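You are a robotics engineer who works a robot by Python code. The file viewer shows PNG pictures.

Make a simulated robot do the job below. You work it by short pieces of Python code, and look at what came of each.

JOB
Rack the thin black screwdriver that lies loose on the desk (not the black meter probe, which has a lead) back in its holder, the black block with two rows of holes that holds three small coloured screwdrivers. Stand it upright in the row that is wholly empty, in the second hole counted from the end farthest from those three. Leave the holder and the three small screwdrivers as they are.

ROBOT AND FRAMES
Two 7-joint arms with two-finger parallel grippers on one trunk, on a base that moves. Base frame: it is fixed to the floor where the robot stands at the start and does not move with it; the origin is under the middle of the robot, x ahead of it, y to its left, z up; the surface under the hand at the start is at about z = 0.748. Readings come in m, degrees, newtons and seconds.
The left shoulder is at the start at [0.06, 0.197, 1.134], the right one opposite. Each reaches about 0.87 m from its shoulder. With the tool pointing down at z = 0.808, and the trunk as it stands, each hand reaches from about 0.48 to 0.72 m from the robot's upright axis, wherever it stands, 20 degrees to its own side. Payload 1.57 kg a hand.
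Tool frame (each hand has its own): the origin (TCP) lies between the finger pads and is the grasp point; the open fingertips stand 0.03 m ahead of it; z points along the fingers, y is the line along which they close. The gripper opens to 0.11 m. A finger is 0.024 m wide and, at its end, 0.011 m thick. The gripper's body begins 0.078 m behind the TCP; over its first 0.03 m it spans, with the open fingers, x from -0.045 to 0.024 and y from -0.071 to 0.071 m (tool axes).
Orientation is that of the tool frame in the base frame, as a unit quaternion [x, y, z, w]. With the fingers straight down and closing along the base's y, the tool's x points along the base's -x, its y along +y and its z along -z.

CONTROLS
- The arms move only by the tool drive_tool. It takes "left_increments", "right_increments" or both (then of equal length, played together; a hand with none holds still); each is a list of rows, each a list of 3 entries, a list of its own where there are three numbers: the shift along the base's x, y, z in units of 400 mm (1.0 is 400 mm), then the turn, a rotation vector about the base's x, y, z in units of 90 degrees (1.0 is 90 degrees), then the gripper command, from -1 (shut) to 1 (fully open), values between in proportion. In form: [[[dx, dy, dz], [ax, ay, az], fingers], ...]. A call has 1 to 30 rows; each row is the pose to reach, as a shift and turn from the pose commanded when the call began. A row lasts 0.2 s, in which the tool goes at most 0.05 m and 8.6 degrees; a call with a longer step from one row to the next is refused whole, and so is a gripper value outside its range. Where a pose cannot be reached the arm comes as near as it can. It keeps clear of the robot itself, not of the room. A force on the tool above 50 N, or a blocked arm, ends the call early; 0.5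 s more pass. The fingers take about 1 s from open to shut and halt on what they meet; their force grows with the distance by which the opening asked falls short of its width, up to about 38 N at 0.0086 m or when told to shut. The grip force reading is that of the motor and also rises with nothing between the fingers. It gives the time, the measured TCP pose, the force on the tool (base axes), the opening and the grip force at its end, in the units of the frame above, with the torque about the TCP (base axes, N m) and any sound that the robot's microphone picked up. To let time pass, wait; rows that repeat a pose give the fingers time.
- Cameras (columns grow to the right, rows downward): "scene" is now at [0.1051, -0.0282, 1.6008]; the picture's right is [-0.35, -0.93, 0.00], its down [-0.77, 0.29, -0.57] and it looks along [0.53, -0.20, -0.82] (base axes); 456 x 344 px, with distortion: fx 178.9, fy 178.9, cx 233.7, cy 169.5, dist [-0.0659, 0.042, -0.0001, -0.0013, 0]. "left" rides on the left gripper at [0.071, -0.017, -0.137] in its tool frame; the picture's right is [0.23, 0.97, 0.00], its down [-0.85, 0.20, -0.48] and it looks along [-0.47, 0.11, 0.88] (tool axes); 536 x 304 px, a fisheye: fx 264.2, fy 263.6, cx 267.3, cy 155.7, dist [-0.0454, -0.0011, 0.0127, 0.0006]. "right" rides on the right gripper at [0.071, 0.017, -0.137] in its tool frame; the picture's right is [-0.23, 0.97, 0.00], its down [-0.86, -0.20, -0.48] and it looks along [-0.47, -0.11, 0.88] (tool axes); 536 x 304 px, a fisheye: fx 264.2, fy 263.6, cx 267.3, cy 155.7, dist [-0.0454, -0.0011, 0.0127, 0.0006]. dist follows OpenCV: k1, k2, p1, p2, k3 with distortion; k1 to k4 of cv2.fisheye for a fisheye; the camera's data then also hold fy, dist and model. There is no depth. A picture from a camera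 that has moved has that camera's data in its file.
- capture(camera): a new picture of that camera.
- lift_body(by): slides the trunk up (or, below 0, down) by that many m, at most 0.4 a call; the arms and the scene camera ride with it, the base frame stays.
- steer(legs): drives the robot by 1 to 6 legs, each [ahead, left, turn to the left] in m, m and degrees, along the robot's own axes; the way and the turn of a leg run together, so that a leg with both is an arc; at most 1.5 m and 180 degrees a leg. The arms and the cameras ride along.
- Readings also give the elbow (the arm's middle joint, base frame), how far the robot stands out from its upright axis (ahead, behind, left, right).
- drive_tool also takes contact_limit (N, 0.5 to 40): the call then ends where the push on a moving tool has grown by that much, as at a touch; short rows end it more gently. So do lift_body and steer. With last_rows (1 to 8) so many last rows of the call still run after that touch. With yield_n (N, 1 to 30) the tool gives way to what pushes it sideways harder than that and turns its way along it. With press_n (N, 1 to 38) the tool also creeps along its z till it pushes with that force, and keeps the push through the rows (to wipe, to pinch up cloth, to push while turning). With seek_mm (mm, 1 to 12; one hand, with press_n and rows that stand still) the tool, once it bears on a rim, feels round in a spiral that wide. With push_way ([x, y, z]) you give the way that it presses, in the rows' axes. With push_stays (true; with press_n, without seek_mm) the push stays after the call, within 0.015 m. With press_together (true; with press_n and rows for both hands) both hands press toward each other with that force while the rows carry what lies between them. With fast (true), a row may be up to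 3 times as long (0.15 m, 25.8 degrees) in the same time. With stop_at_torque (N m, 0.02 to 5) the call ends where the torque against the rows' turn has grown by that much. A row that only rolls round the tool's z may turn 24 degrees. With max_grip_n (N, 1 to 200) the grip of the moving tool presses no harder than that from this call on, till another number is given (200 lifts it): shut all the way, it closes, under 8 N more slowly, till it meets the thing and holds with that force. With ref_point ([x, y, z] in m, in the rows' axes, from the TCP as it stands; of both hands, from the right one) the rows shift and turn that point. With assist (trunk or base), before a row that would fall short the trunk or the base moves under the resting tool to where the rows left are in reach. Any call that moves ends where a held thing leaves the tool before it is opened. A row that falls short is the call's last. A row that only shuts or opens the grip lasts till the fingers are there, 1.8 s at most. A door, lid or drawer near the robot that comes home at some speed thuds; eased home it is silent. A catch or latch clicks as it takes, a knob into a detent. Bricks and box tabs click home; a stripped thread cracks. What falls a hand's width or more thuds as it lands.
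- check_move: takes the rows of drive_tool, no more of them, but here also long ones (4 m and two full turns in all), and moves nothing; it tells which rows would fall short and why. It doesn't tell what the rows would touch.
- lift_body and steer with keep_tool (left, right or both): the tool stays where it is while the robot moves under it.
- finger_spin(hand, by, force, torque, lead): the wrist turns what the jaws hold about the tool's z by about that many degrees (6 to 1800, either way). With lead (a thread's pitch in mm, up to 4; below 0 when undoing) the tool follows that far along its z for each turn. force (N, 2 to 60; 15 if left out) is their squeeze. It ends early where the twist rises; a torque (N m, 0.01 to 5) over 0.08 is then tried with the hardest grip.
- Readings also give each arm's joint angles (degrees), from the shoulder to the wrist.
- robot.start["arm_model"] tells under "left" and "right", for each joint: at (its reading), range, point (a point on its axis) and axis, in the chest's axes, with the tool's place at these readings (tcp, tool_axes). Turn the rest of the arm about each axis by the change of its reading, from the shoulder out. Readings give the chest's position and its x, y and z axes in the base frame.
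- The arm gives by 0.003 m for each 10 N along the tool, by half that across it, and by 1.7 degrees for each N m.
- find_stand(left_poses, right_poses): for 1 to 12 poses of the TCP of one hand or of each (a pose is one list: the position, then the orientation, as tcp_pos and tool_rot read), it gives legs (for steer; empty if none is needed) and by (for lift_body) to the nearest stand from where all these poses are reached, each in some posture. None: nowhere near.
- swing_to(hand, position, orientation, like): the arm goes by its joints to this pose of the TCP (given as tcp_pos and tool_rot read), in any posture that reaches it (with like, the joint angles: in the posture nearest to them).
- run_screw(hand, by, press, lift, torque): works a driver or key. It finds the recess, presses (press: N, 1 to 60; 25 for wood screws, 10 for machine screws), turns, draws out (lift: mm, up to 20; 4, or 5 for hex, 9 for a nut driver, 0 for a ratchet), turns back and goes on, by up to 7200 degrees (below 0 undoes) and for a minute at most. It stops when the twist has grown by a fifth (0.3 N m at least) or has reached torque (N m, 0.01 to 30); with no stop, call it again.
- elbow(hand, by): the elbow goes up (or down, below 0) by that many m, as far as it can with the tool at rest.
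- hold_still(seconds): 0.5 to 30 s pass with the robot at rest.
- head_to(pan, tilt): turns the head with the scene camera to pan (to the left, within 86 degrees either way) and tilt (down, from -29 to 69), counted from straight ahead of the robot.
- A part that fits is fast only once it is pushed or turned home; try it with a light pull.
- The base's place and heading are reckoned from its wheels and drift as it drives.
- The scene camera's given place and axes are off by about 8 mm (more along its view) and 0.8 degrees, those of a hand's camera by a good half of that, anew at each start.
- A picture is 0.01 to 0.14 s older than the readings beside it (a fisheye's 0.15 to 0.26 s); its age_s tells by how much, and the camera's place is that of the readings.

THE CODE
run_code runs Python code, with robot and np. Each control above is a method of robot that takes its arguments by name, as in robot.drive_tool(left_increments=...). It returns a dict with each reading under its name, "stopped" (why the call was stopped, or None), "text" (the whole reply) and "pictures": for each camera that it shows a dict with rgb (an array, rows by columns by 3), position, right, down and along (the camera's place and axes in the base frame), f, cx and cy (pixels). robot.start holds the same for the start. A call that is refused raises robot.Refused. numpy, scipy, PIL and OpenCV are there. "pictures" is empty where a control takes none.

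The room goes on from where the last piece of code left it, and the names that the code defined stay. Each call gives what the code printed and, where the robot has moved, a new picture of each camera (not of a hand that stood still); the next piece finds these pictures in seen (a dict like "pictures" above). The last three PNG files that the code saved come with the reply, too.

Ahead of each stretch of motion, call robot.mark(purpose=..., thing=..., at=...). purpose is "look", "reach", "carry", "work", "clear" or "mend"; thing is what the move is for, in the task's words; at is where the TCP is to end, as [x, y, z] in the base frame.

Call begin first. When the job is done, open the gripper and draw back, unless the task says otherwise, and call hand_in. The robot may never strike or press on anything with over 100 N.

Request:
begin()

```text
The code runs in /workdir/runs/start0.
time_s: 0.0
left_tcp_pos: [0.4294, 0.1371, 1.0059]
left_tool_rot: [-0.001, 1.0, -0.001, 0.0]
left_force: [0.4, 0.5, -0.1]
left_torque: [0.0, 0.0, -0.01]
left_gripper_width: 0.1101
left_grip_force: 0.1
left_joint angles: [-13.4, 14.9, -4.6, 115.7, 1.6, 49.4, 7.9]
left_elbow: [0.1704, 0.1749, 1.4269]
right_tcp_pos: [0.3631, -0.2664, 1.0803]
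right_tool_rot: [0.0, 1.0, 0.001, 0.0]
right_force: [0.1, -0.6, 0.2]
right_torque: [-0.02, -0.02, 0.02]
right_gripper_width: 0.1101
right_grip_force: 0.1
right_joint angles: [7.8, -2.4, -4.8, 121.8, -0.2, 60.6, -12.5]
right_elbow: [0.08, -0.2043, 1.4448]
trunk travel left (down, up): [-0.629, 0.361]
robot x, y, heading: [-0.0008, -0.0001, -0.2]
stands out: [0.476, 0.311, 0.302, 0.337]
chest position: [0.0019, -0.0003, 1.133]
chest axes: [[1.0, 0.0, -0.0016], [0.0, 1.0, 0.0004], [0.0016, -0.0004, 1.0]]
head pan, tilt: [-20.8, 55.4]
at 0 s; pictures: scene, right, left
```

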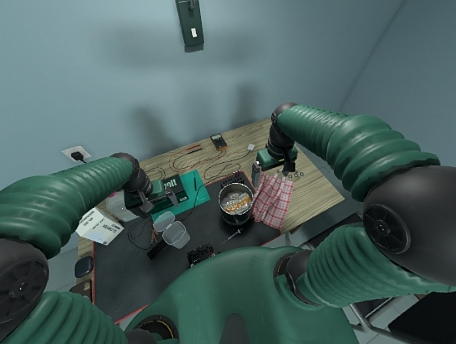

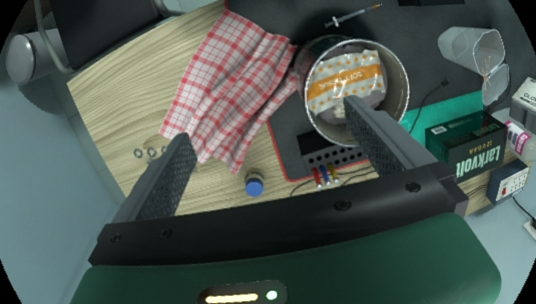

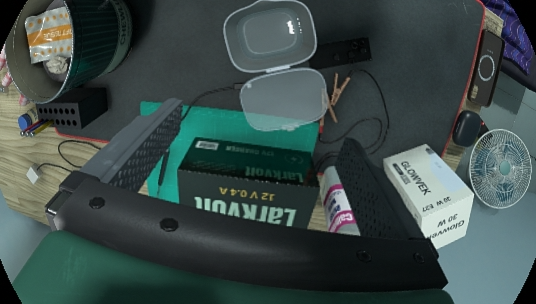

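```python
from PIL import Image
import cv2
print(robot.start.keys())
P=robot.start['pictures']
for k,p in P.items():
    print(k,{a:(b if a!='rgb' else b.shape) for a,b in p.items()})
    Image.fromarray(p['rgb']).resize((p['rgb'].shape[1]*3,p['rgb'].shape[0]*3),Image.LANCZOS).save(k+'.png')
print(robot.start['arm_model'])
```

```text
dict_keys(['stopped', 'text', 'time_s', 'left_tcp_pos', 'left_tool_rot', 'left_force', 'left_torque', 'left_gripper_width', 'left_grip_force', 'left_joint angles', 'left_elbow', 'right_tcp_pos', 'right_tool_rot', 'right_force', 'right_torque', 'right_gripper_width', 'right_grip_force', 'right_joint angles', 'right_elbow', 'trunk travel left (down, up)', 'robot x, y, heading', 'stands out', 'chest position', 'chest axes', 'head pan, tilt', 'pictures', 'arm_model'])
scene {'position': array([ 0.1051, -0.0282,  1.6008]), 'right': array([-3.549e-01, -9.349e-01,  2.000e-04]), 'down': array([-0.7708,  0.2925, -0.566 ]), 'along': array([ 0.5291, -0.201 , -0.8244]), 'f': 178.9, 'cx': 233.7, 'cy': 169.5, 'fy': 178.9, 'dist': array([-0.0659,  0.042 , -0.0001, -0.0013,  0.    ]), 'model': 'radial', 'age_s': 0.029, 'rgb': (344, 456, 3)}
right {'position': array([ 0.2907, -0.2482,  1.217 ]), 'right': array([0.2278, 0.9737, 0.0012]), 'down': array([ 0.8555, -0.2007,  0.4773]), 'along': array([ 0.465 , -0.1077, -0.8788]), 'f': 264.2, 'cx': 267.3, 'cy': 155.7, 'fy': 263.6, 'dist': array([-0.0454, -0.0011,  0.0127,  0.0006]), 'model': 'fisheye', 'age_s': 0.158, 'rgb': (304, 536, 3)}
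left {'position': array([0.3588, 0.1212, 1.1435]), 'right': array([-0.2261,  0.9741,  0.0016]), 'down': array([0.8559, 0.1977, 0.4778]), 'along': array([ 0.4651,  0.1094, -0.8785]), 'f': 264.2, 'cx': 267.3, 'cy': 155.7, 'fy': 263.6, 'dist': array([-0.0454, -0.0011,  0.0127,  0.0006]), 'model': 'fisheye', 'age_s': 0.213, 'rgb': (304, 536, 3)}
{'left': {'at': [-13.43, 14.9, -4.64, 115.69, 1.56, 49.43, 7.93], 'range': [[-129.0, 129.0], [-18.0, 155.0], [-147.0, 147.0], [2.0, 147.0], [-164.0, 164.0], [-115.0, 115.0], [-172.0, 172.0]], 'point': [[0.0584, 0.1976, -0.099], [0.0582, 0.1977, 0.001], [0.0814, 0.1921, 0.0911], [0.1693, 0.1741, 0.2922], [0.2666, 0.1596, 0.255], [0.4252, 0.1375, 0.1186], [0.4254, 0.1374, 0.0486]], 'axis': [[-0.0016, 0.0004, 1.0], [0.2322, 0.9727, 0.0], [-0.2486, 0.0593, -0.9668], [0.1553, 0.9876, 0.0207], [-0.7538, 0.105, 0.6487], [0.1378, 0.9905, -0.0001], [-0.0021, 0.0004, 1.0]], 'slides': [False, False, False, False, False, False, False], 'tcp': [0.4257, 0.1374, -0.1244], 'tool_axes': [[-1.0, 0.0, -0.0021], [0.0, 1.0, -0.0004], [0.0021, -0.0004, -1.0]]}, 'right': {'at': [7.82, -2.44, -4.77, 121.8, -0.18, 60.6, -12.49], 'range': [[-129.0, 129.0], [-18.0, 155.0], [-147.0, 147.0], [2.0, 147.0], [-164.0, 164.0], [-115.0, 115.0], [-172.0, 172.0]], 'point': [[0.0584, -0.1968, -0.0989], [0.0582, -0.1967, 0.0011], [0.0541, -0.1961, 0.0942], [0.0792, -0.2025, 0.313], [0.1804, -0.2251, 0.2956], [0.3596, -0.2647, 0.1927], [0.3598, -0.2647, 0.1227]], 'axis': [[0.0016, -0.0004, -1.0], [0.136, 0.9907, -0.0002], [-0.0438, 0.0062, 0.999], [0.2179, 0.976, 0.0035], [0.8517, -0.1884, -0.489], [0.2164, 0.9763, 0.0008], [0.0024, 0.0002, -1.0]], 'slides': [False, False, False, False, False, False, False], 'tcp': [0.3602, -0.2646, -0.0503], 'tool_axes': [[-1.0, 0.0001, -0.0024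], [0.0001, 1.0, 0.0002], [0.0024, 0.0002, -1.0]]}}
at 0 s; pictures: scene.png, right.png, left.png
```

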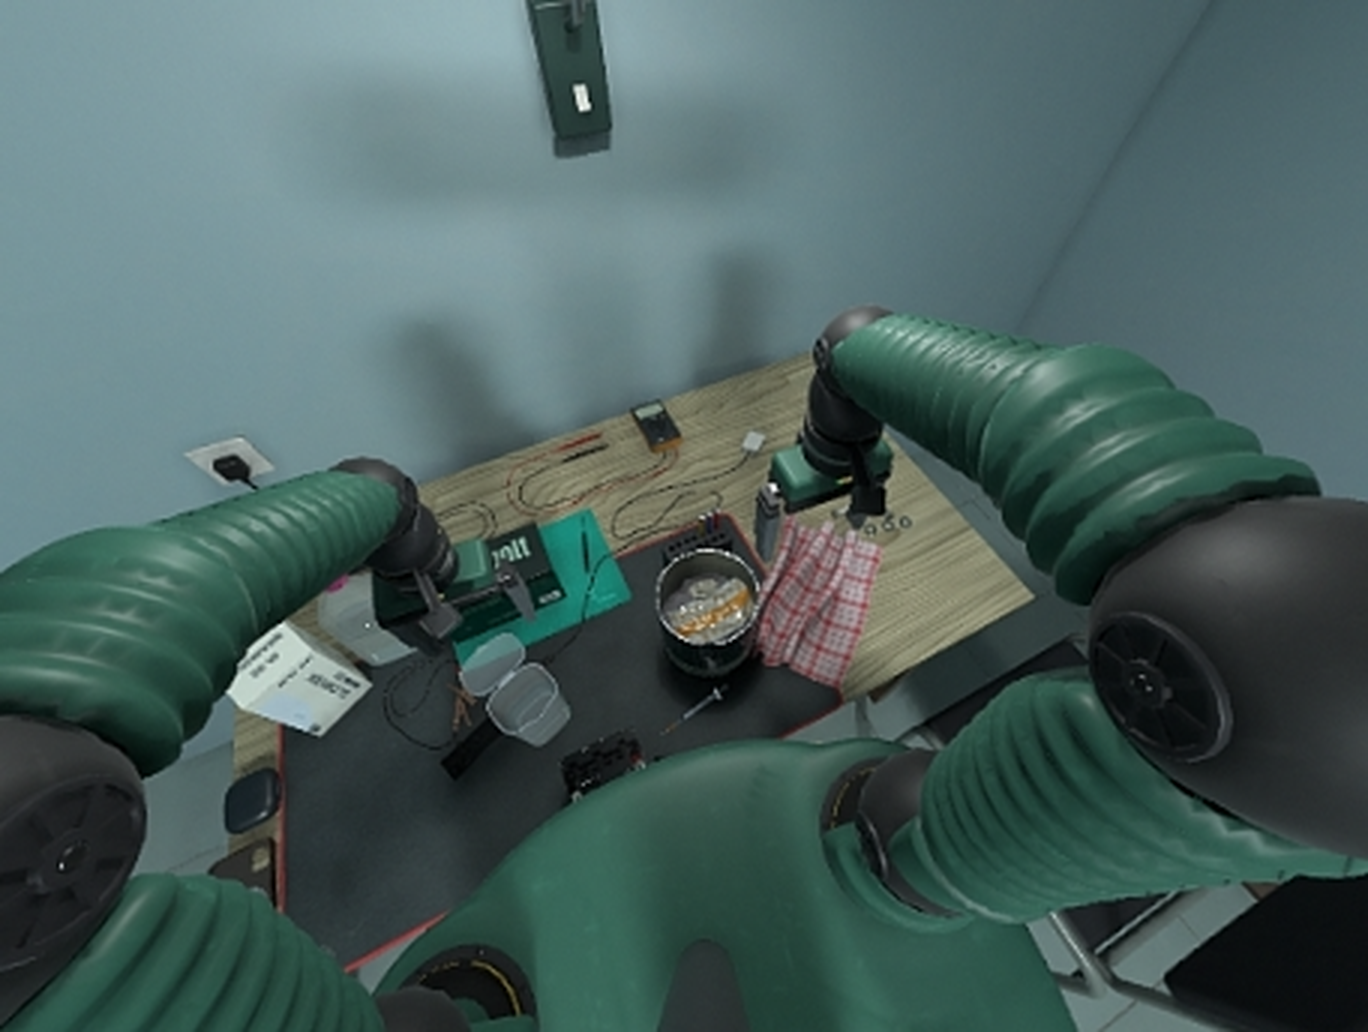

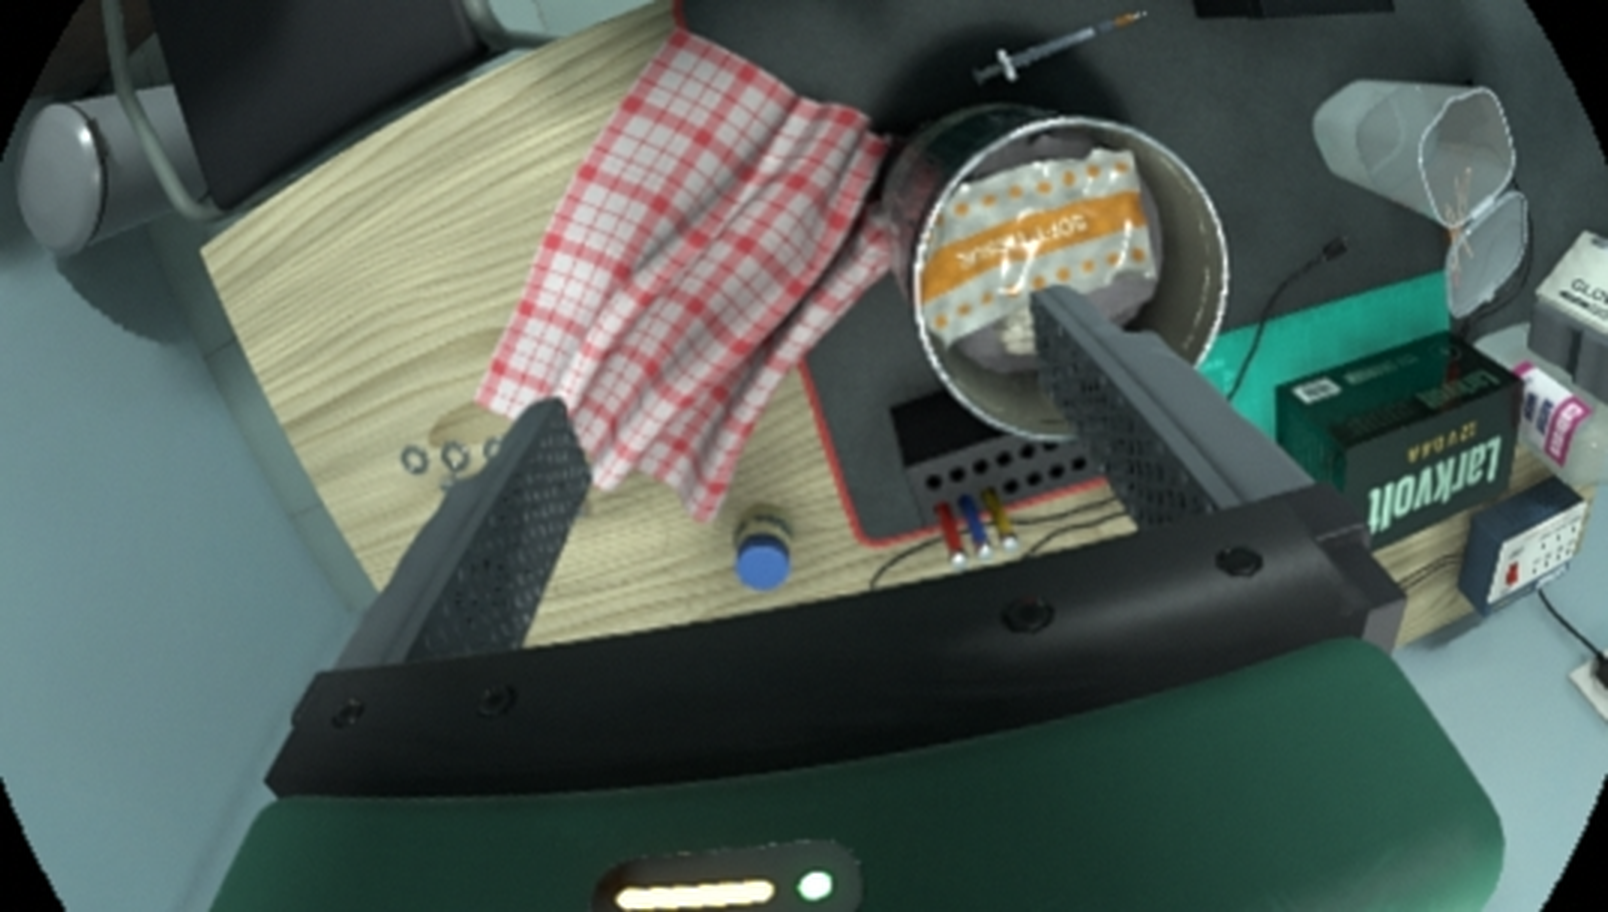

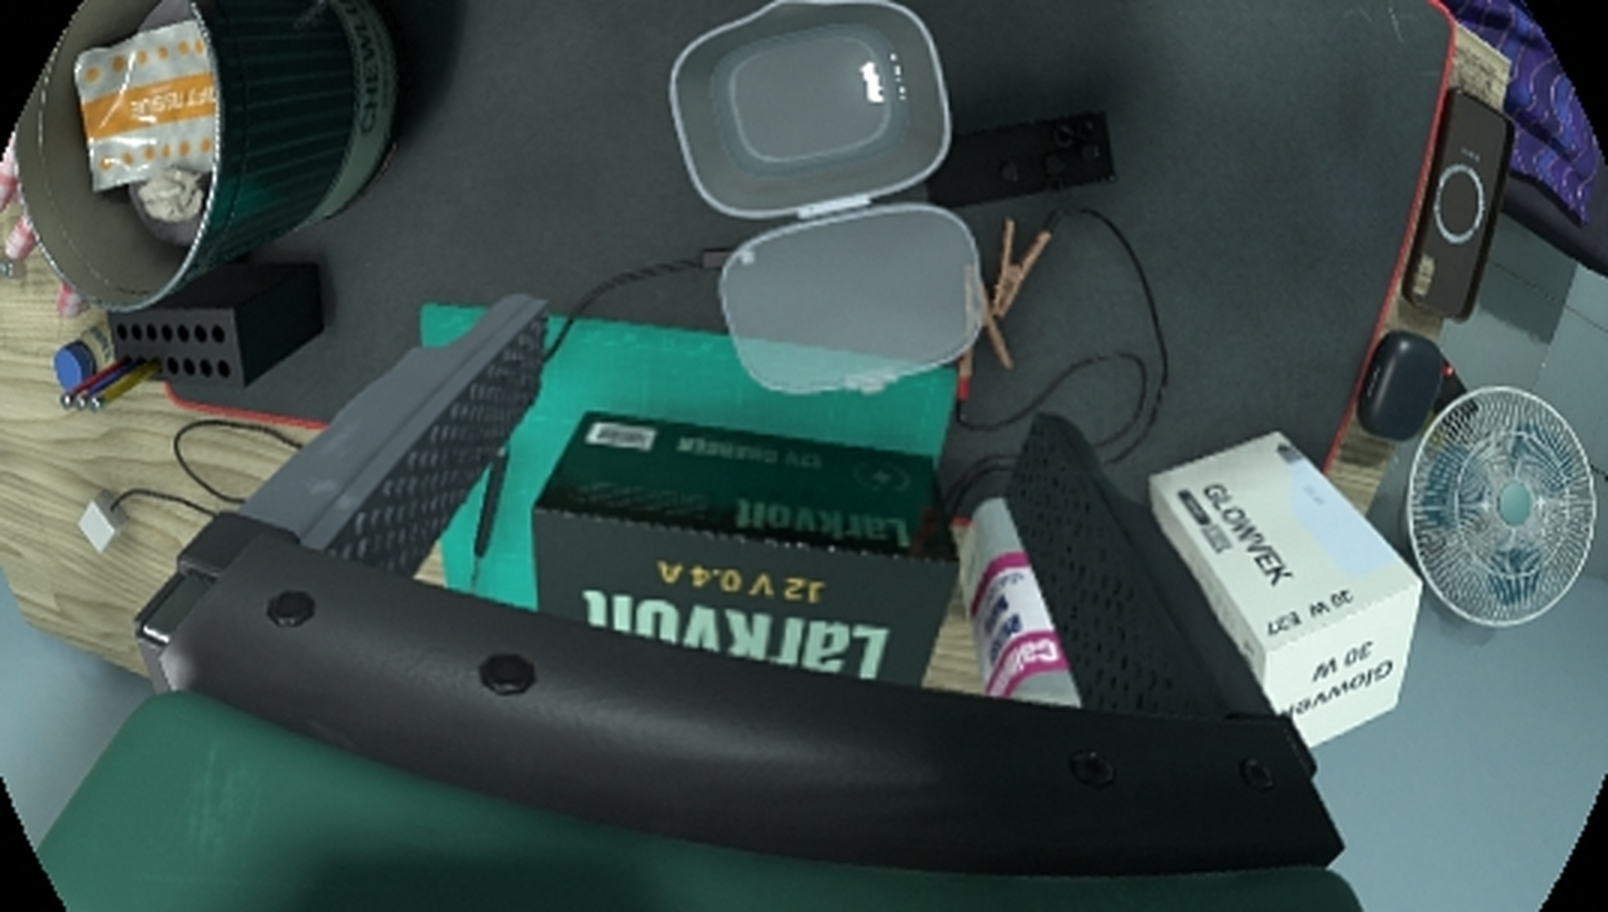

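```python
from scipy.spatial.transform import Rotation as R
def KD(p):
    return np.array([[p['f'],0,p['cx']],[0,p['fy'],p['cy']],[0,0,1.]]), np.array(p['dist'],float)
def ray(p,u,v):
    K,D=KD(p); pt=np.array([[[u,v]]],float)
    if p['model']=='fisheye': n=cv2.fisheye.undistortPoints(pt,K,D.reshape(4,1))[0,0]
    else: n=cv2.undistortPointsIter(pt,K,D,None,None,(3,100,1e-9))[0,0]
    d=n[0]*np.array(p['right'])+n[1]*np.array(p['down'])+np.array(p['along'])
    return np.array(p['position']),d/np.linalg.norm(d)
def onz(p,u,v,z):
    o,d=ray(p,u,v); return o+d*(z-o[2])/d[2]
def proj(p,X):
    K,D=KD(p); X=np.atleast_2d(X).astype(float)-p['position']
    C=np.stack([X@p['right'],X@p['down'],X@p['along']],1)
    if p['model']=='fisheye': uv=cv2.fisheye.projectPoints(C.reshape(-1,1,3),np.zeros(3),np.zeros(3),K,D.reshape(4,1))[0]
    else: uv=cv2.projectPoints(C,np.zeros(3),np.zeros(3),K,D)[0]
    return uv.reshape(-1,2)
def tri(obs):
    A=np.zeros((3,3));b=np.zeros(3);rs=[]
    for p,u,v in obs:
        o,d=ray(p,u,v);M=np.eye(3)-np.outer(d,d);A+=M;b+=M@o;rs.append((o,M))
    X=np.linalg.solve(A,b)
    return X,[np.linalg.norm(M@(X-o)) for o,M in rs]
from PIL import ImageDraw
def zoom(p,box,name,s=10,gamma=1.0,pts=None,tick=10):
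    rgb=p['rgb'] if isinstance(p,dict) else p
    x0,y0,x1,y1=box
    a=(np.clip(rgb[y0:y1,x0:x1].astype(float)/255,0,1)**gamma*255).astype(np.uint8)
    im=Image.fromarray(a).resize(((x1-x0)*s,(y1-y0)*s),Image.BICUBIC)
    d=ImageDraw.Draw(im)
    for x in range((x0//tick+1)*tick,x1,tick):
        X=(x-x0+.5)*s; d.line([X,0,X,8],fill='yellow'); d.text((X+2,8),str(x),fill='yellow')
    for y in range((y0//tick+1)*tick,y1,tick):
        Y=(y-y0+.5)*s; d.line([0,Y,8,Y],fill='yellow'); d.text((10,Y-5),str(y),fill='yellow')
    if pts is not None:
        for u,v in pts:
            X=(u-x0+.5)*s;Y=(v-y0+.5)*s; d.ellipse([X-2,Y-2,X+2,Y+2],fill='red')
    im.save(name)
def avg(cam,n=8):
    ps=[robot.capture(camera=cam)['pictures'][cam] for i in range(n)]
    q=dict(ps[-1]); q['rgb']=np.mean([p['rgb'].astype(float) for p in ps],0); return q
S0=avg('scene');L0=avg('left');R0=avg('right')
zoom(S0,(160,125,270,205),'a.png',11,0.7)
zoom(L0,(10,70,190,205),'b.png',7,0.6)
zoom(R0,(280,120,390,200),'c.png',11,0.6)
```

```text
at 0 s; pictures: a.png, b.png, c.png
```

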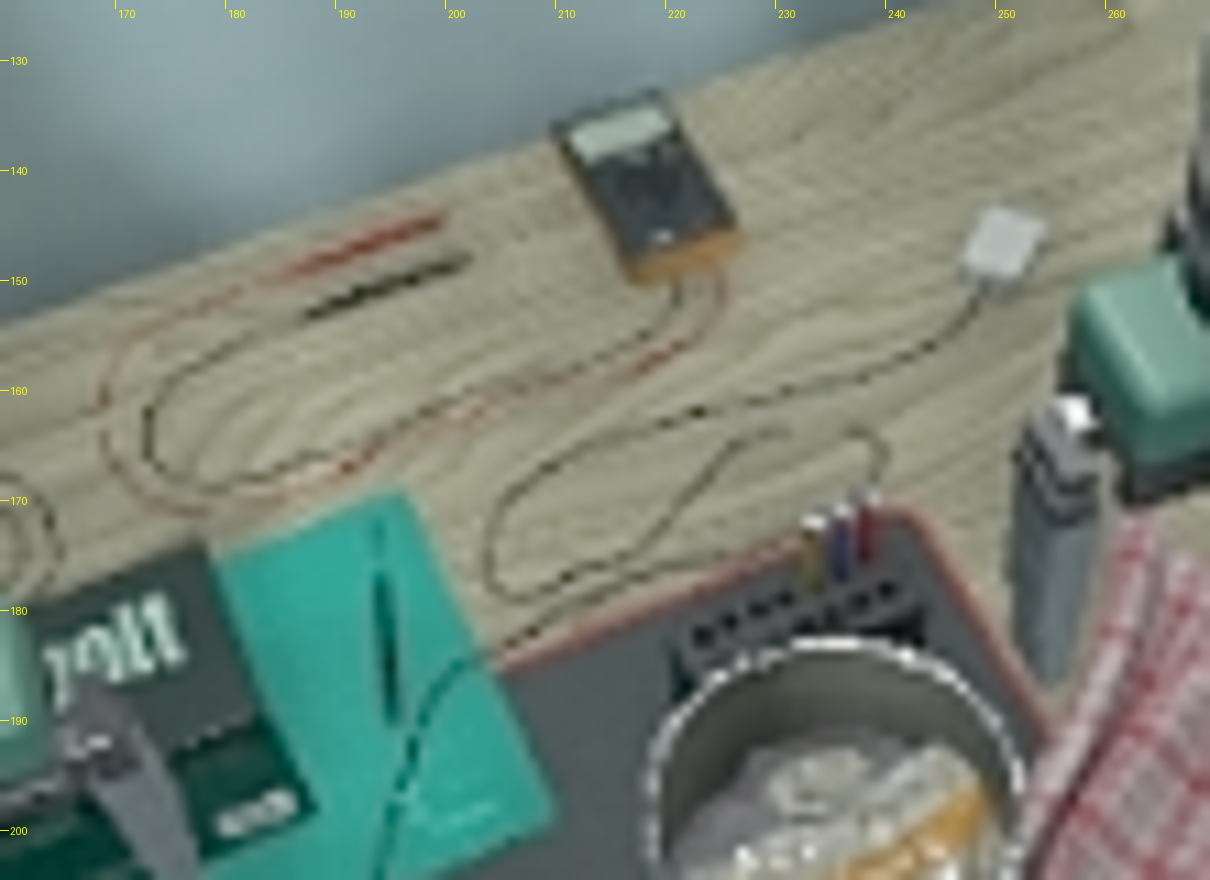

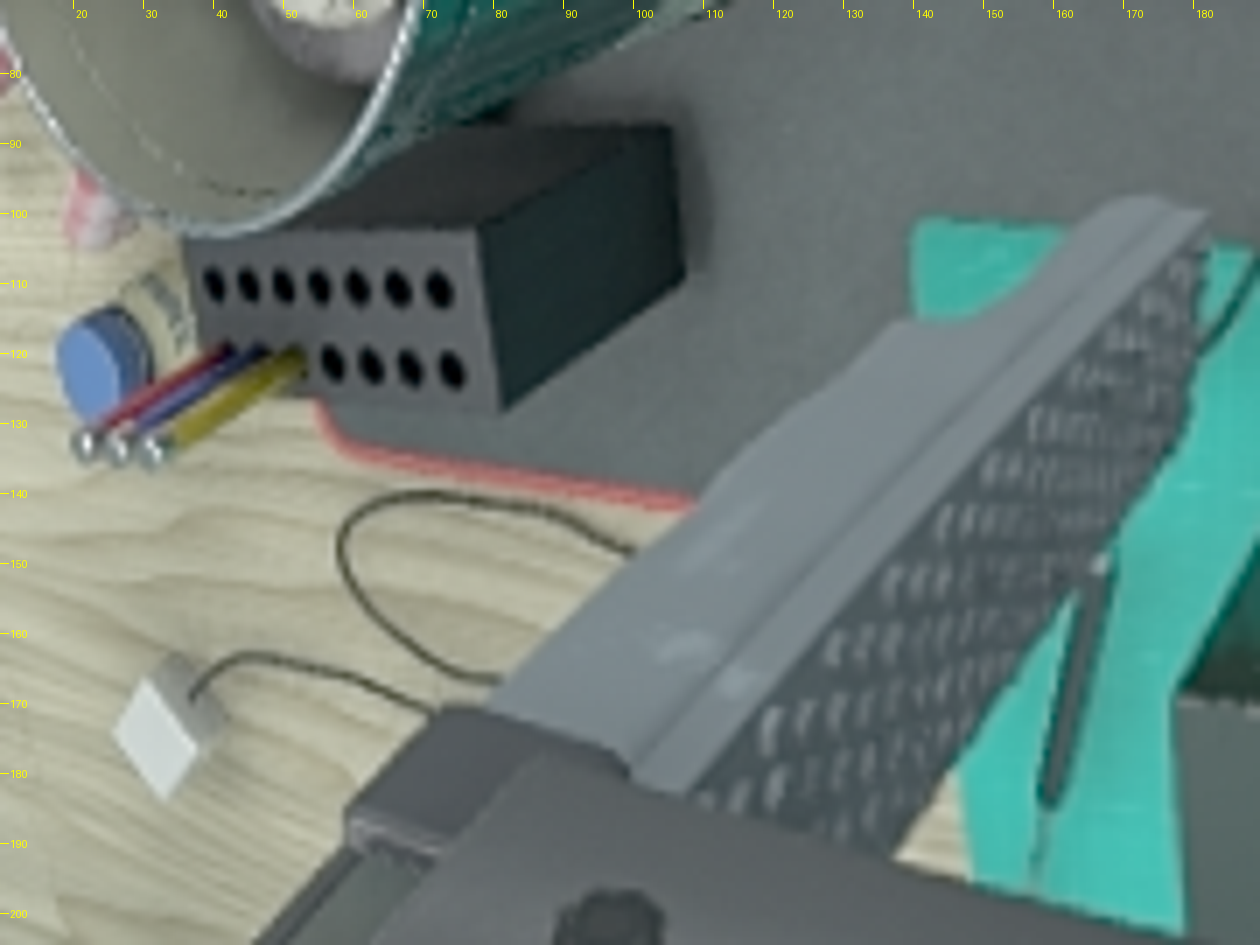

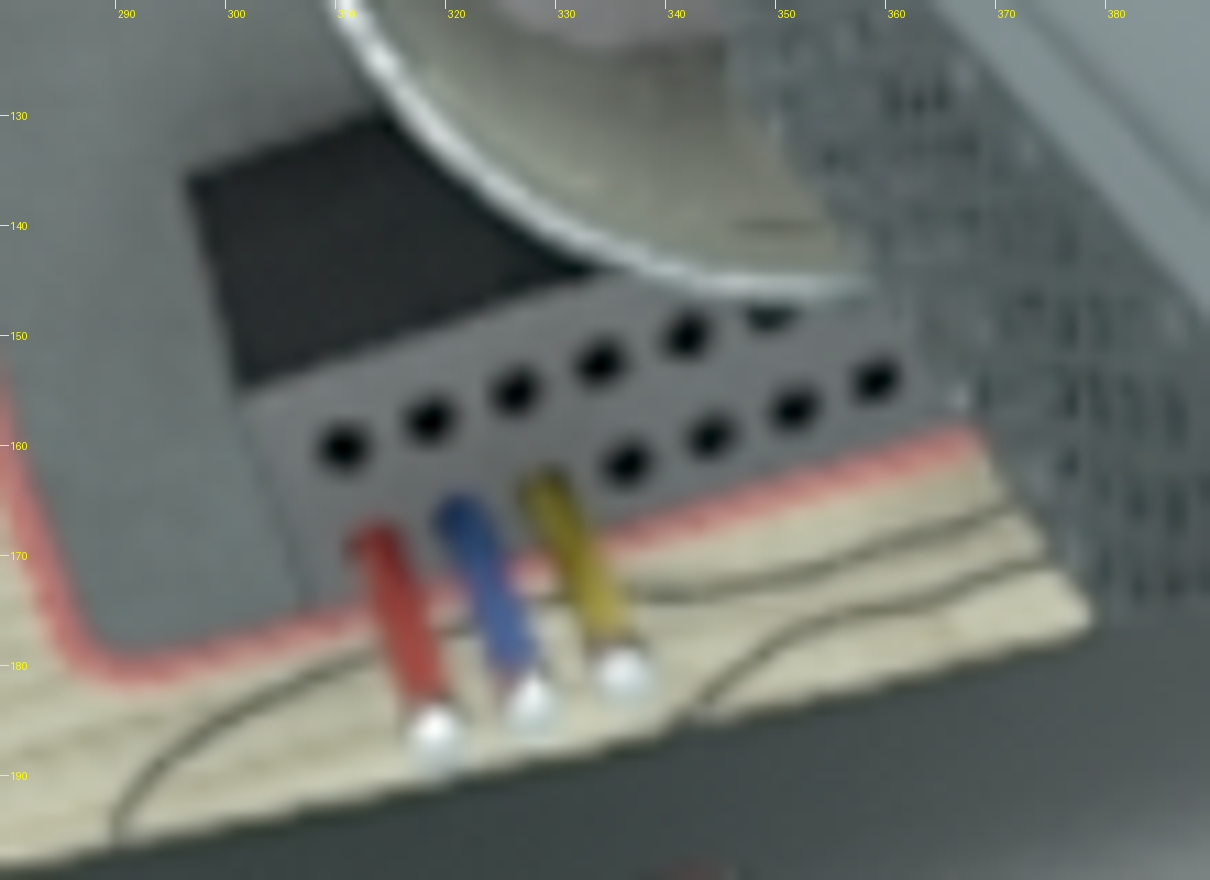

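```python
np.set_printoptions(precision=4,suppress=True)
def dark_centroid(p,u,v,r=3):
    g=p['rgb'].astype(float).mean(2)
    for it in range(3):
        x0,y0=int(round(u)),int(round(v))
        ys,xs=np.mgrid[y0-r-1:y0+r+2,x0-r-1:x0+r+2]
        m=(xs-u)**2+(ys-v)**2<=r*r
        s=g[ys,xs]; w=np.clip(np.percentile(s[m],70)-s,0,None)*m
        u,v=(w*xs).sum()/w.sum(),(w*ys).sum()/w.sum()
    return u,v
Ln=[dark_centroid(L0,*q) for q in [(40.1,110.3),(45.1,110.3),(50,110.4),(55.2,110.5),(60.6,110.5),(66.4,110.7),(72.3,110.8)]]
Lf=[dark_centroid(L0,*q) for q in [(57.2,121.5),(62.6,121.8),(68.2,122.1),(74.1,122.4)]]
Rn=[dark_centroid(R0,*q) for q in [(310.7,160.2),(318.5,157.7),(326.3,155.1),(334,152.5),(341.9,150)]]
Rf=[dark_centroid(R0,*q) for q in [(336.4,161.8),(344,159.2),(351.6,156.7),(359.1,154.1)]]
for a,b in list(zip(Ln,Rn))+list(zip(Lf,Rf)): print(tri([(L0,*a),(R0,*b)]))
print('caps')
for a,b,c in [((21.7,133),(319,186),(238.5,170)),((26.5,133.5),(328,183.4),(236,171)),((31.3,134.2),(336,180.7),(233.5,172))]: print(tri([(L0,*a),(R0,*b)]),tri([(L0,*a),(R0,*b),(S0,*c)]))
print('driver')
for a,b in [((166.8,150),(195.2,190.5)),((159.2,185),(194.1,176.7)),((157.3,197),(194,171.5))]:
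    print(tri([(L0,*a),(S0,*b)]),onz(L0,*a,0.754),onz(S0,*b,0.754))
print('green corner',tri([(L0,140.3,100.8),(S0,210,199)]))
print('holder base', onz(L0,105,87.5,.75),onz(L0,107.3,109,.75),onz(R0,296.3,135.6,.75))
```

```text
(array([ 0.5172, -0.2263,  0.8411]), [np.float64(0.0023022479816322203), np.float64(0.0023022479816323977)])
(array([ 0.5156, -0.2126,  0.841 ]), [np.float64(0.002337702565559318), np.float64(0.0023377025655592857)])
(array([ 0.514 , -0.199 ,  0.8409]), [np.float64(0.002485315779805478), np.float64(0.0024853157798055948)])
(array([ 0.5123, -0.1855,  0.8408]), [np.float64(0.002617930935712161), np.float64(0.002617930935712033)])
(array([ 0.5106, -0.1715,  0.841 ]), [np.float64(0.0026192569936900815), np.float64(0.0026192569936901865)])
(array([ 0.5308, -0.1831,  0.8409]), [np.float64(0.002649477526234271), np.float64(0.002649477526234302)])
(array([ 0.5294, -0.1693,  0.8408]), [np.float64(0.002765045029774823), np.float64(0.0027650450297749068)])
(array([ 0.5275, -0.1555,  0.841 ]), [np.float64(0.0027616606670840408), np.float64(0.002761660667084204)])
(array([ 0.5259, -0.1417,  0.8408]), [np.float64(0.0028675837180125374), np.float64(0.0028675837180123687)])
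caps
(array([ 0.5335, -0.2234,  0.8947]), [np.float64(0.0027940091768971884), np.float64(0.002794009176897112)]) (array([ 0.5371, -0.2219,  0.8963]), [np.float64(0.002032878542314627), np.float64(0.00683951314322367), np.float64(0.00827909454783675)])
(array([ 0.5318, -0.2091,  0.895 ]), [np.float64(0.002666325876191109), np.float64(0.0026663258761910184)]) (array([ 0.5357, -0.208 ,  0.8965]), [np.float64(0.002027831469272817), np.float64(0.006734998386722092), np.float64(0.008305172694981914)])
(array([ 0.5307, -0.1962,  0.8945]), [np.float64(0.0029104737622501356), np.float64(0.0029104737622501872)]) (array([ 0.5346, -0.1951,  0.8961]), [np.float64(0.001958183712714987), np.float64(0.007075838909945574), np.float64(0.008503640097259593)])
driver
(array([0.5778, 0.0041, 0.7814]), [np.float64(0.0006427385076285074), np.float64(0.000642738507628544)]) [ 0.5936 -0.0046  0.754 ] [0.5944 0.0053 0.754 ]
(array([ 0.6639, -0.0115,  0.7733]), [np.float64(0.003888462951676262), np.float64(0.0038884629516759495)]) [ 0.6747 -0.0187  0.754 ] [ 0.6815 -0.01    0.754 ]
(array([ 0.7043, -0.0195,  0.7628]), [np.float64(0.0046234604397187165), np.float64(0.004623460439718639)]) [ 0.7064 -0.0234  0.754 ] [ 0.716  -0.0178  0.754 ]
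green corner (array([ 0.5075, -0.0534,  0.771 ]), [np.float64(0.00299125430646453), np.float64(0.0029912543064642655)])
holder base [ 0.4983 -0.1382  0.75  ] [ 0.5385 -0.1325  0.75  ] [ 0.5073 -0.2404  0.75  ]
at 0 s; pictures: none, as the robot has not moved
```

```python
zoom(R0,(395,15,536,215),'a.png',6,0.6)
zoom(L0,(130,0,400,240),'b.png',5,0.6)
zoom(S0,(130,160,270,270),'c.png',9,0.7)
from scipy.optimize import least_squares
rimR=[(306,90),(310,72),(325,50),(357,39.3),(385,48),(403,68),(408.5,90),(404,115),(350,145.5),(330,141),(314,126)]
rimL=[(68,72),(61,90),(50,100),(40,102),(28,98),(16,86),(73,45),(71,15)]
rimS=[(219,197),(223,187.5),(235,183),(246,186.5),(252,195),(235,215.3)]
def res(x):
    r=[]
    for p,pts,w in [(R0,rimR,1),(L0,rimL,1),(S0,rimS,.3)]:
        for q in pts: r.append(w*(np.linalg.norm(onz(p,*q,x[2])[:2]-x[:2])-x[3]))
    return r
s=least_squares(res,[.4,-.15,.9,.08]);print('tin',s.x,np.array(s.fun))
```

```text
tin [ 0.3977 -0.1529  0.9115  0.0723] [-0.0014  0.0003  0.0029  0.0013 -0.0006 -0.0011 -0.0014 -0.0006 -0.0041
 -0.0015 -0.0014 -0.0009  0.0018  0.0019  0.0013  0.001   0.0011 -0.0009
  0.0002  0.0011  0.0036  0.0032  0.0014 -0.0008 -0.0017]
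at 0 s; pictures: a.png, b.png, c.png
```

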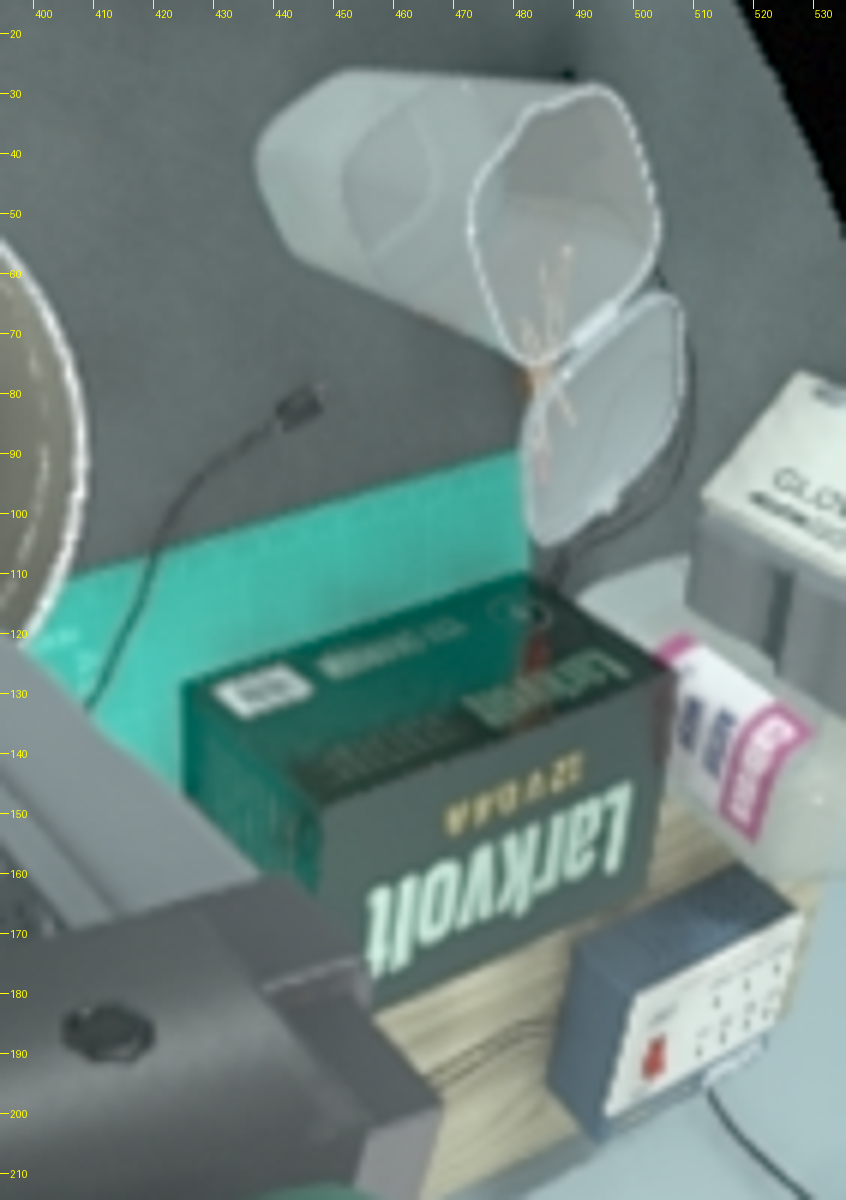

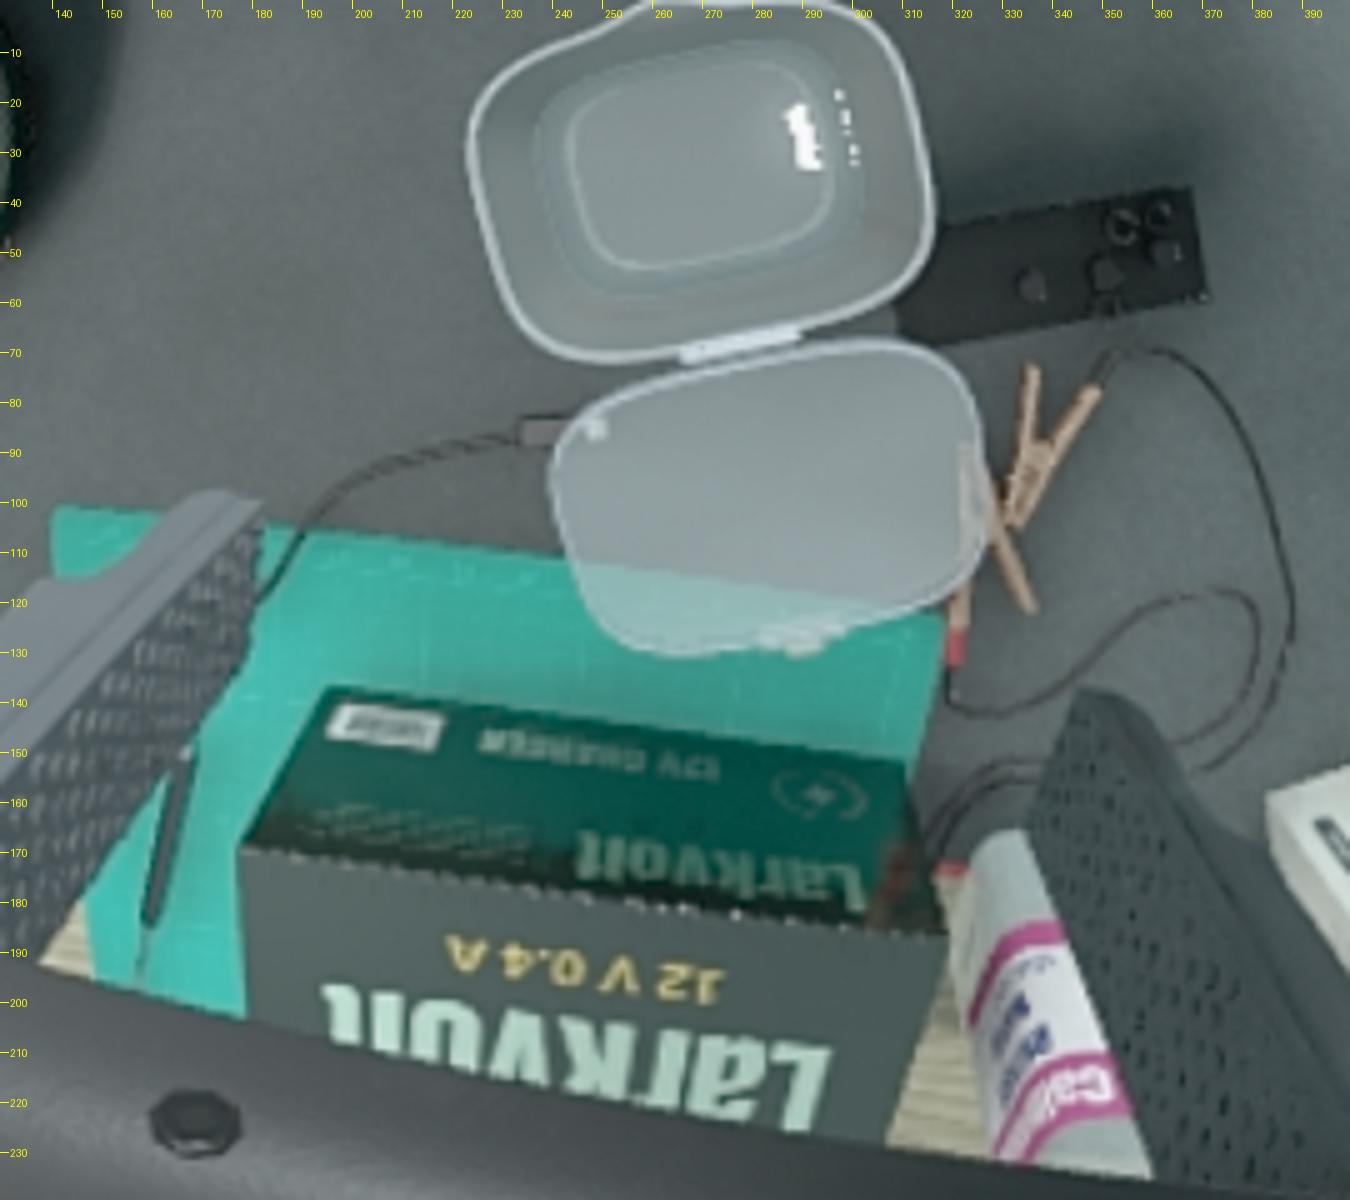

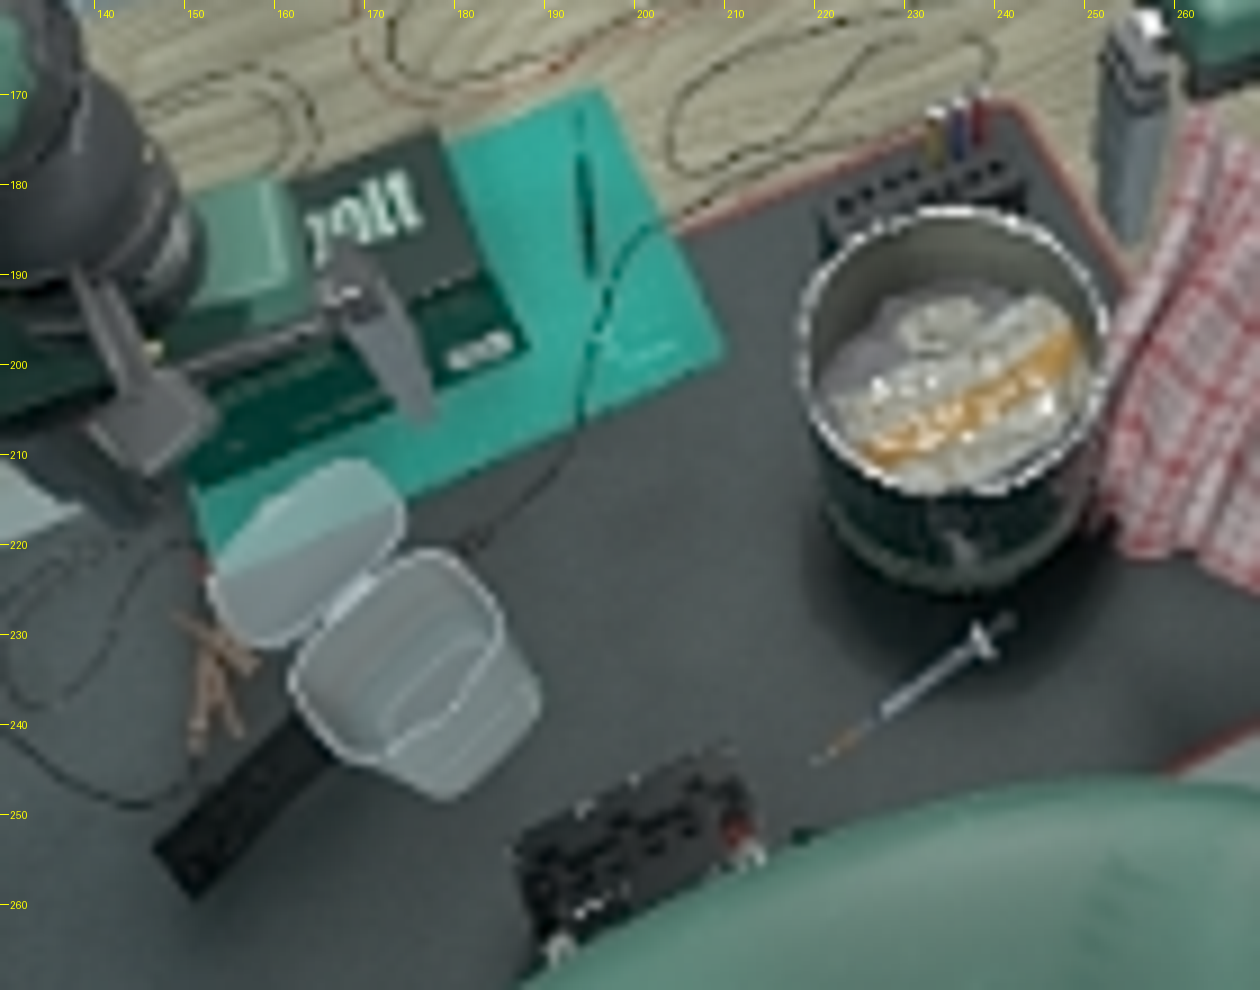

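```python
obs={
'box_bFR':[('L',195,137),('R',425,128),('S',188.3,198.3)],
'box_tFR':[('L',177.5,169),('R',447.3,149),('S',183,189.5)],
'box_bFL':[('L',310.5,152.3),('R',482.5,109.8)],
'box_tFL':[('L',319,186.7),('R',506.3,126.7)],
'green_FR':[('L',140,100.7),('S',210.2,199)],
'green_FL':[('L',319,122),('R',481,89.3)],
'barcode':[('L',206.5,145),('R',438.3,129.3),('S',183,198.6)],
'tub_hinge':[('L',277.7,68.5),('R',493.3,69.3),('S',167.5,226.3)],
'lid_latch':[('L',290,128),('R',495,99.5),('S',159,215.5)],
'plug':[('L',233.7,86.2),('R',440.5,84)],
'white':[('L',32.3,175.3),('S',250.8,146)],
'cap0':[('L',21.7,133),('R',319,186),('S',238.5,170)],
'cap1':[('L',26.5,133.5),('R',328,183.4),('S',236,171)],
'cap2':[('L',31.3,134.2),('R',336,180.7),('S',233.5,172)],
'dcap':[('L',166.8,150),('S',195.2,190.5)],
'dneck':[('L',159.2,185),('S',194.1,176.7)],
}
for i in range(5): obs['n%d'%i]=[('L',*Ln[i]),('R',*Rn[i])]
for i in range(4): obs['f%d'%(i+3)]=[('L',*Lf[i]),('R',*Rf[i])]
obs['f6'].append(('S',223.3,182.3)); obs['n0'].append(('S',240,178.2))
cams={'L':L0,'R':R0,'S':S0}
def corr(p,c):
    M=np.stack([p['right'],p['down'],p['along']],1); q=dict(p)
    q['position']=p['position']+M@c[:3]; M2=M@R.from_rotvec(c[3:]).as_matrix()
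    q['right'],q['down'],q['along']=M2.T; return q
names=list(obs); X0=np.array([tri([(cams[c],u,v) for c,u,v in obs[n]])[0] for n in names])
sig={'L':np.r_[[.003]*3,[.005]*3],'R':np.r_[[.003]*3,[.005]*3],'S':np.r_[.005,.005,.008,[.009]*3]}
def res(x):
    cs={k:corr(cams[k],x[6*i:6*i+6]) for i,k in enumerate('LRS')};X=x[18:].reshape(-1,3);r=[]
    for i,k in enumerate('LRS'): r+=list(x[6*i:6*i+6]/sig[k])
    for n,Xi in zip(names,X):
        for c,u,v in obs[n]: r+=list((proj(cs[c],Xi)[0]-[u,v])/.5)
        if n in('box_bFR','box_bFL','green_FR','green_FL'): r.append((Xi[2]-.751)/.006)
    return r
s=least_squares(res,np.r_[np.zeros(18),X0.ravel()],loss='soft_l1')
print(s.x[:18].reshape(3,6),s.cost)
for n,a,b in zip(names,s.x[18:].reshape(-1,3),X0):print(n,a,b)
cL,cR,cS=s.x[:18].reshape(3,6)
Lc,Rc,Sc=corr(L0,cL),corr(R0,cR),corr(S0,cS)
def res2(x):
    r=[]
    for p,pts,w in [(Rc,rimR,1),(Lc,rimL,1),(Sc,rimS,.3)]:
        for q in pts: r.append(w*(np.linalg.norm(onz(p,*q,x[2])[:2]-x[:2])-x[3]))
    return r
print('tin',least_squares(res2,[.4,-.15,.9,.08]).x)
print('cable',[onz(Sc,*q,.755) for q in [(194,205),(196,196),(197.5,190),(199.5,186.5),(203,184.5)]])
print('tip',onz(Sc,194,171.5,.756),onz(Lc,157.3,197,.756))
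```

```text
[[ 0.0017 -0.0009  0.0043  0.0051  0.0015 -0.0062]
 [-0.0008  0.002  -0.0021 -0.0041  0.0011  0.0046]
 [ 0.0023  0.0019  0.0036 -0.008   0.0042  0.0121]] 12.193713716832914
box_bFR [0.5537 0.0478 0.755 ] [0.5536 0.0471 0.7581]
box_tFR [0.5572 0.0473 0.8508] [0.557  0.0484 0.8524]
box_bFL [0.5371 0.239  0.7562] [0.5364 0.2386 0.7548]
box_tFL [0.5415 0.2388 0.8494] [0.5409 0.2381 0.8483]
green_FR [ 0.5103 -0.0579  0.7516] [ 0.5077 -0.0544  0.77  ]
green_FL [0.4859 0.2388 0.7462] [0.4866 0.2405 0.7406]
barcode [0.5518 0.0719 0.7772] [0.5516 0.0711 0.7791]
tub_hinge [0.3992 0.1434 0.8727] [0.4002 0.1445 0.8711]
lid_latch [0.4672 0.176  0.8538] [0.4693 0.1775 0.8513]
plug [0.4585 0.0948 0.7505] [0.457  0.0933 0.7493]
white [ 0.7501 -0.3966  0.7629] [ 0.7474 -0.3883  0.7794]
cap0 [ 0.5388 -0.2239  0.8901] [ 0.5371 -0.2219  0.8963]
cap1 [ 0.537  -0.2094  0.8905] [ 0.5357 -0.208   0.8965]
cap2 [ 0.5358 -0.1963  0.8902] [ 0.5346 -0.1951  0.8961]
dcap [0.5866 0.0012 0.7599] [0.5778 0.0041 0.7814]
dneck [ 0.6716 -0.0145  0.7525] [ 0.6639 -0.0115  0.7733]
n0 [ 0.522  -0.2267  0.8363] [ 0.5208 -0.2247  0.8436]
n1 [ 0.5203 -0.2127  0.8364] [ 0.5156 -0.2126  0.841 ]
n2 [ 0.5186 -0.1989  0.8364] [ 0.514  -0.199   0.8409]
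n3 [ 0.5167 -0.1851  0.8364] [ 0.5123 -0.1855  0.8408]
n4 [ 0.5148 -0.171   0.8368] [ 0.5106 -0.1715  0.841 ]
f3 [ 0.5355 -0.1828  0.8364] [ 0.5308 -0.1831  0.8409]
f4 [ 0.5339 -0.1688  0.8365] [ 0.5294 -0.1693  0.8408]
f5 [ 0.5319 -0.1547  0.8368] [ 0.5275 -0.1555  0.841 ]
f6 [ 0.5302 -0.1408  0.8368] [ 0.5294 -0.1402  0.8427]
tin [ 0.4002 -0.1516  0.9079  0.0729]
cable [array([0.5072, 0.0284, 0.755 ]), array([0.552, 0.006, 0.755]), array([ 0.583 , -0.0104,  0.755 ]), array([ 0.5995, -0.0259,  0.755 ]), array([ 0.6044, -0.0468,  0.755 ])]
tip [ 0.7034 -0.0226  0.756 ] [ 0.6998 -0.0176  0.756 ]
at 0 s; pictures: none, as the robot has not moved
```

```python
st=robot.start
def tool(st,h): return np.array(st[h+'_tcp_pos']),R.from_quat(st[h+'_tool_rot'])
def intool(p,t,r):
    q=dict(p);q['position']=r.inv().apply(p['position']-t)
    for k in('right','down','along'):q[k]=r.inv().apply(p[k])
    return q
Lt=intool(L0,*tool(st,'left'));Rt=intool(R0,*tool(st,'right'))
print(Lt['position'],Lt['right'],Lt['down'],Lt['along'])
def rect(p,o,a,b,na,nb,step):
    I,J=np.meshgrid(np.arange(na),np.arange(nb))
    X=np.array(o)+step*(I[...,None]*np.array(a)+J[...,None]*np.array(b))
    uv=proj(p,X.reshape(-1,3)).reshape(nb,na,2).astype(np.float32)
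    im=cv2.remap(p['rgb'].astype(np.float32),uv[...,0],uv[...,1],cv2.INTER_CUBIC)
    return (np.clip(im/255,0,1)**.6*255).astype(np.uint8)
ims=[]
for p,y in[(Lt,-.055),(Lt,.055),(Rt,-.055),(Rt,.055)]:
    im=rect(p,[-.03,y,-.09],[1,0,0],[0,0,1],300,650,.0002)
    im[::50,::3]=[255,255,0];im[::3,::50]=[255,255,0];ims.append(im)
Image.fromarray(np.hstack(ims)).save('a.png')
im=rect(Lt,[-.02,-.1,-.078],[0,1,0],[1,0,0],1000,400,.0002);im[::50,::3]=[255,255,0];im[::3,::50]=[255,255,0]
Image.fromarray(im).save('b.png')
zoom(S0,(240,95,320,195),'c.png',10,0.6)
```

```text
[ 0.0706 -0.016  -0.1376] [ 0.2242  0.9745 -0.0035] [-0.8563  0.195  -0.4782] [-0.4653  0.1102  0.8783]
at 0 s; pictures: a.png, b.png, c.png
```

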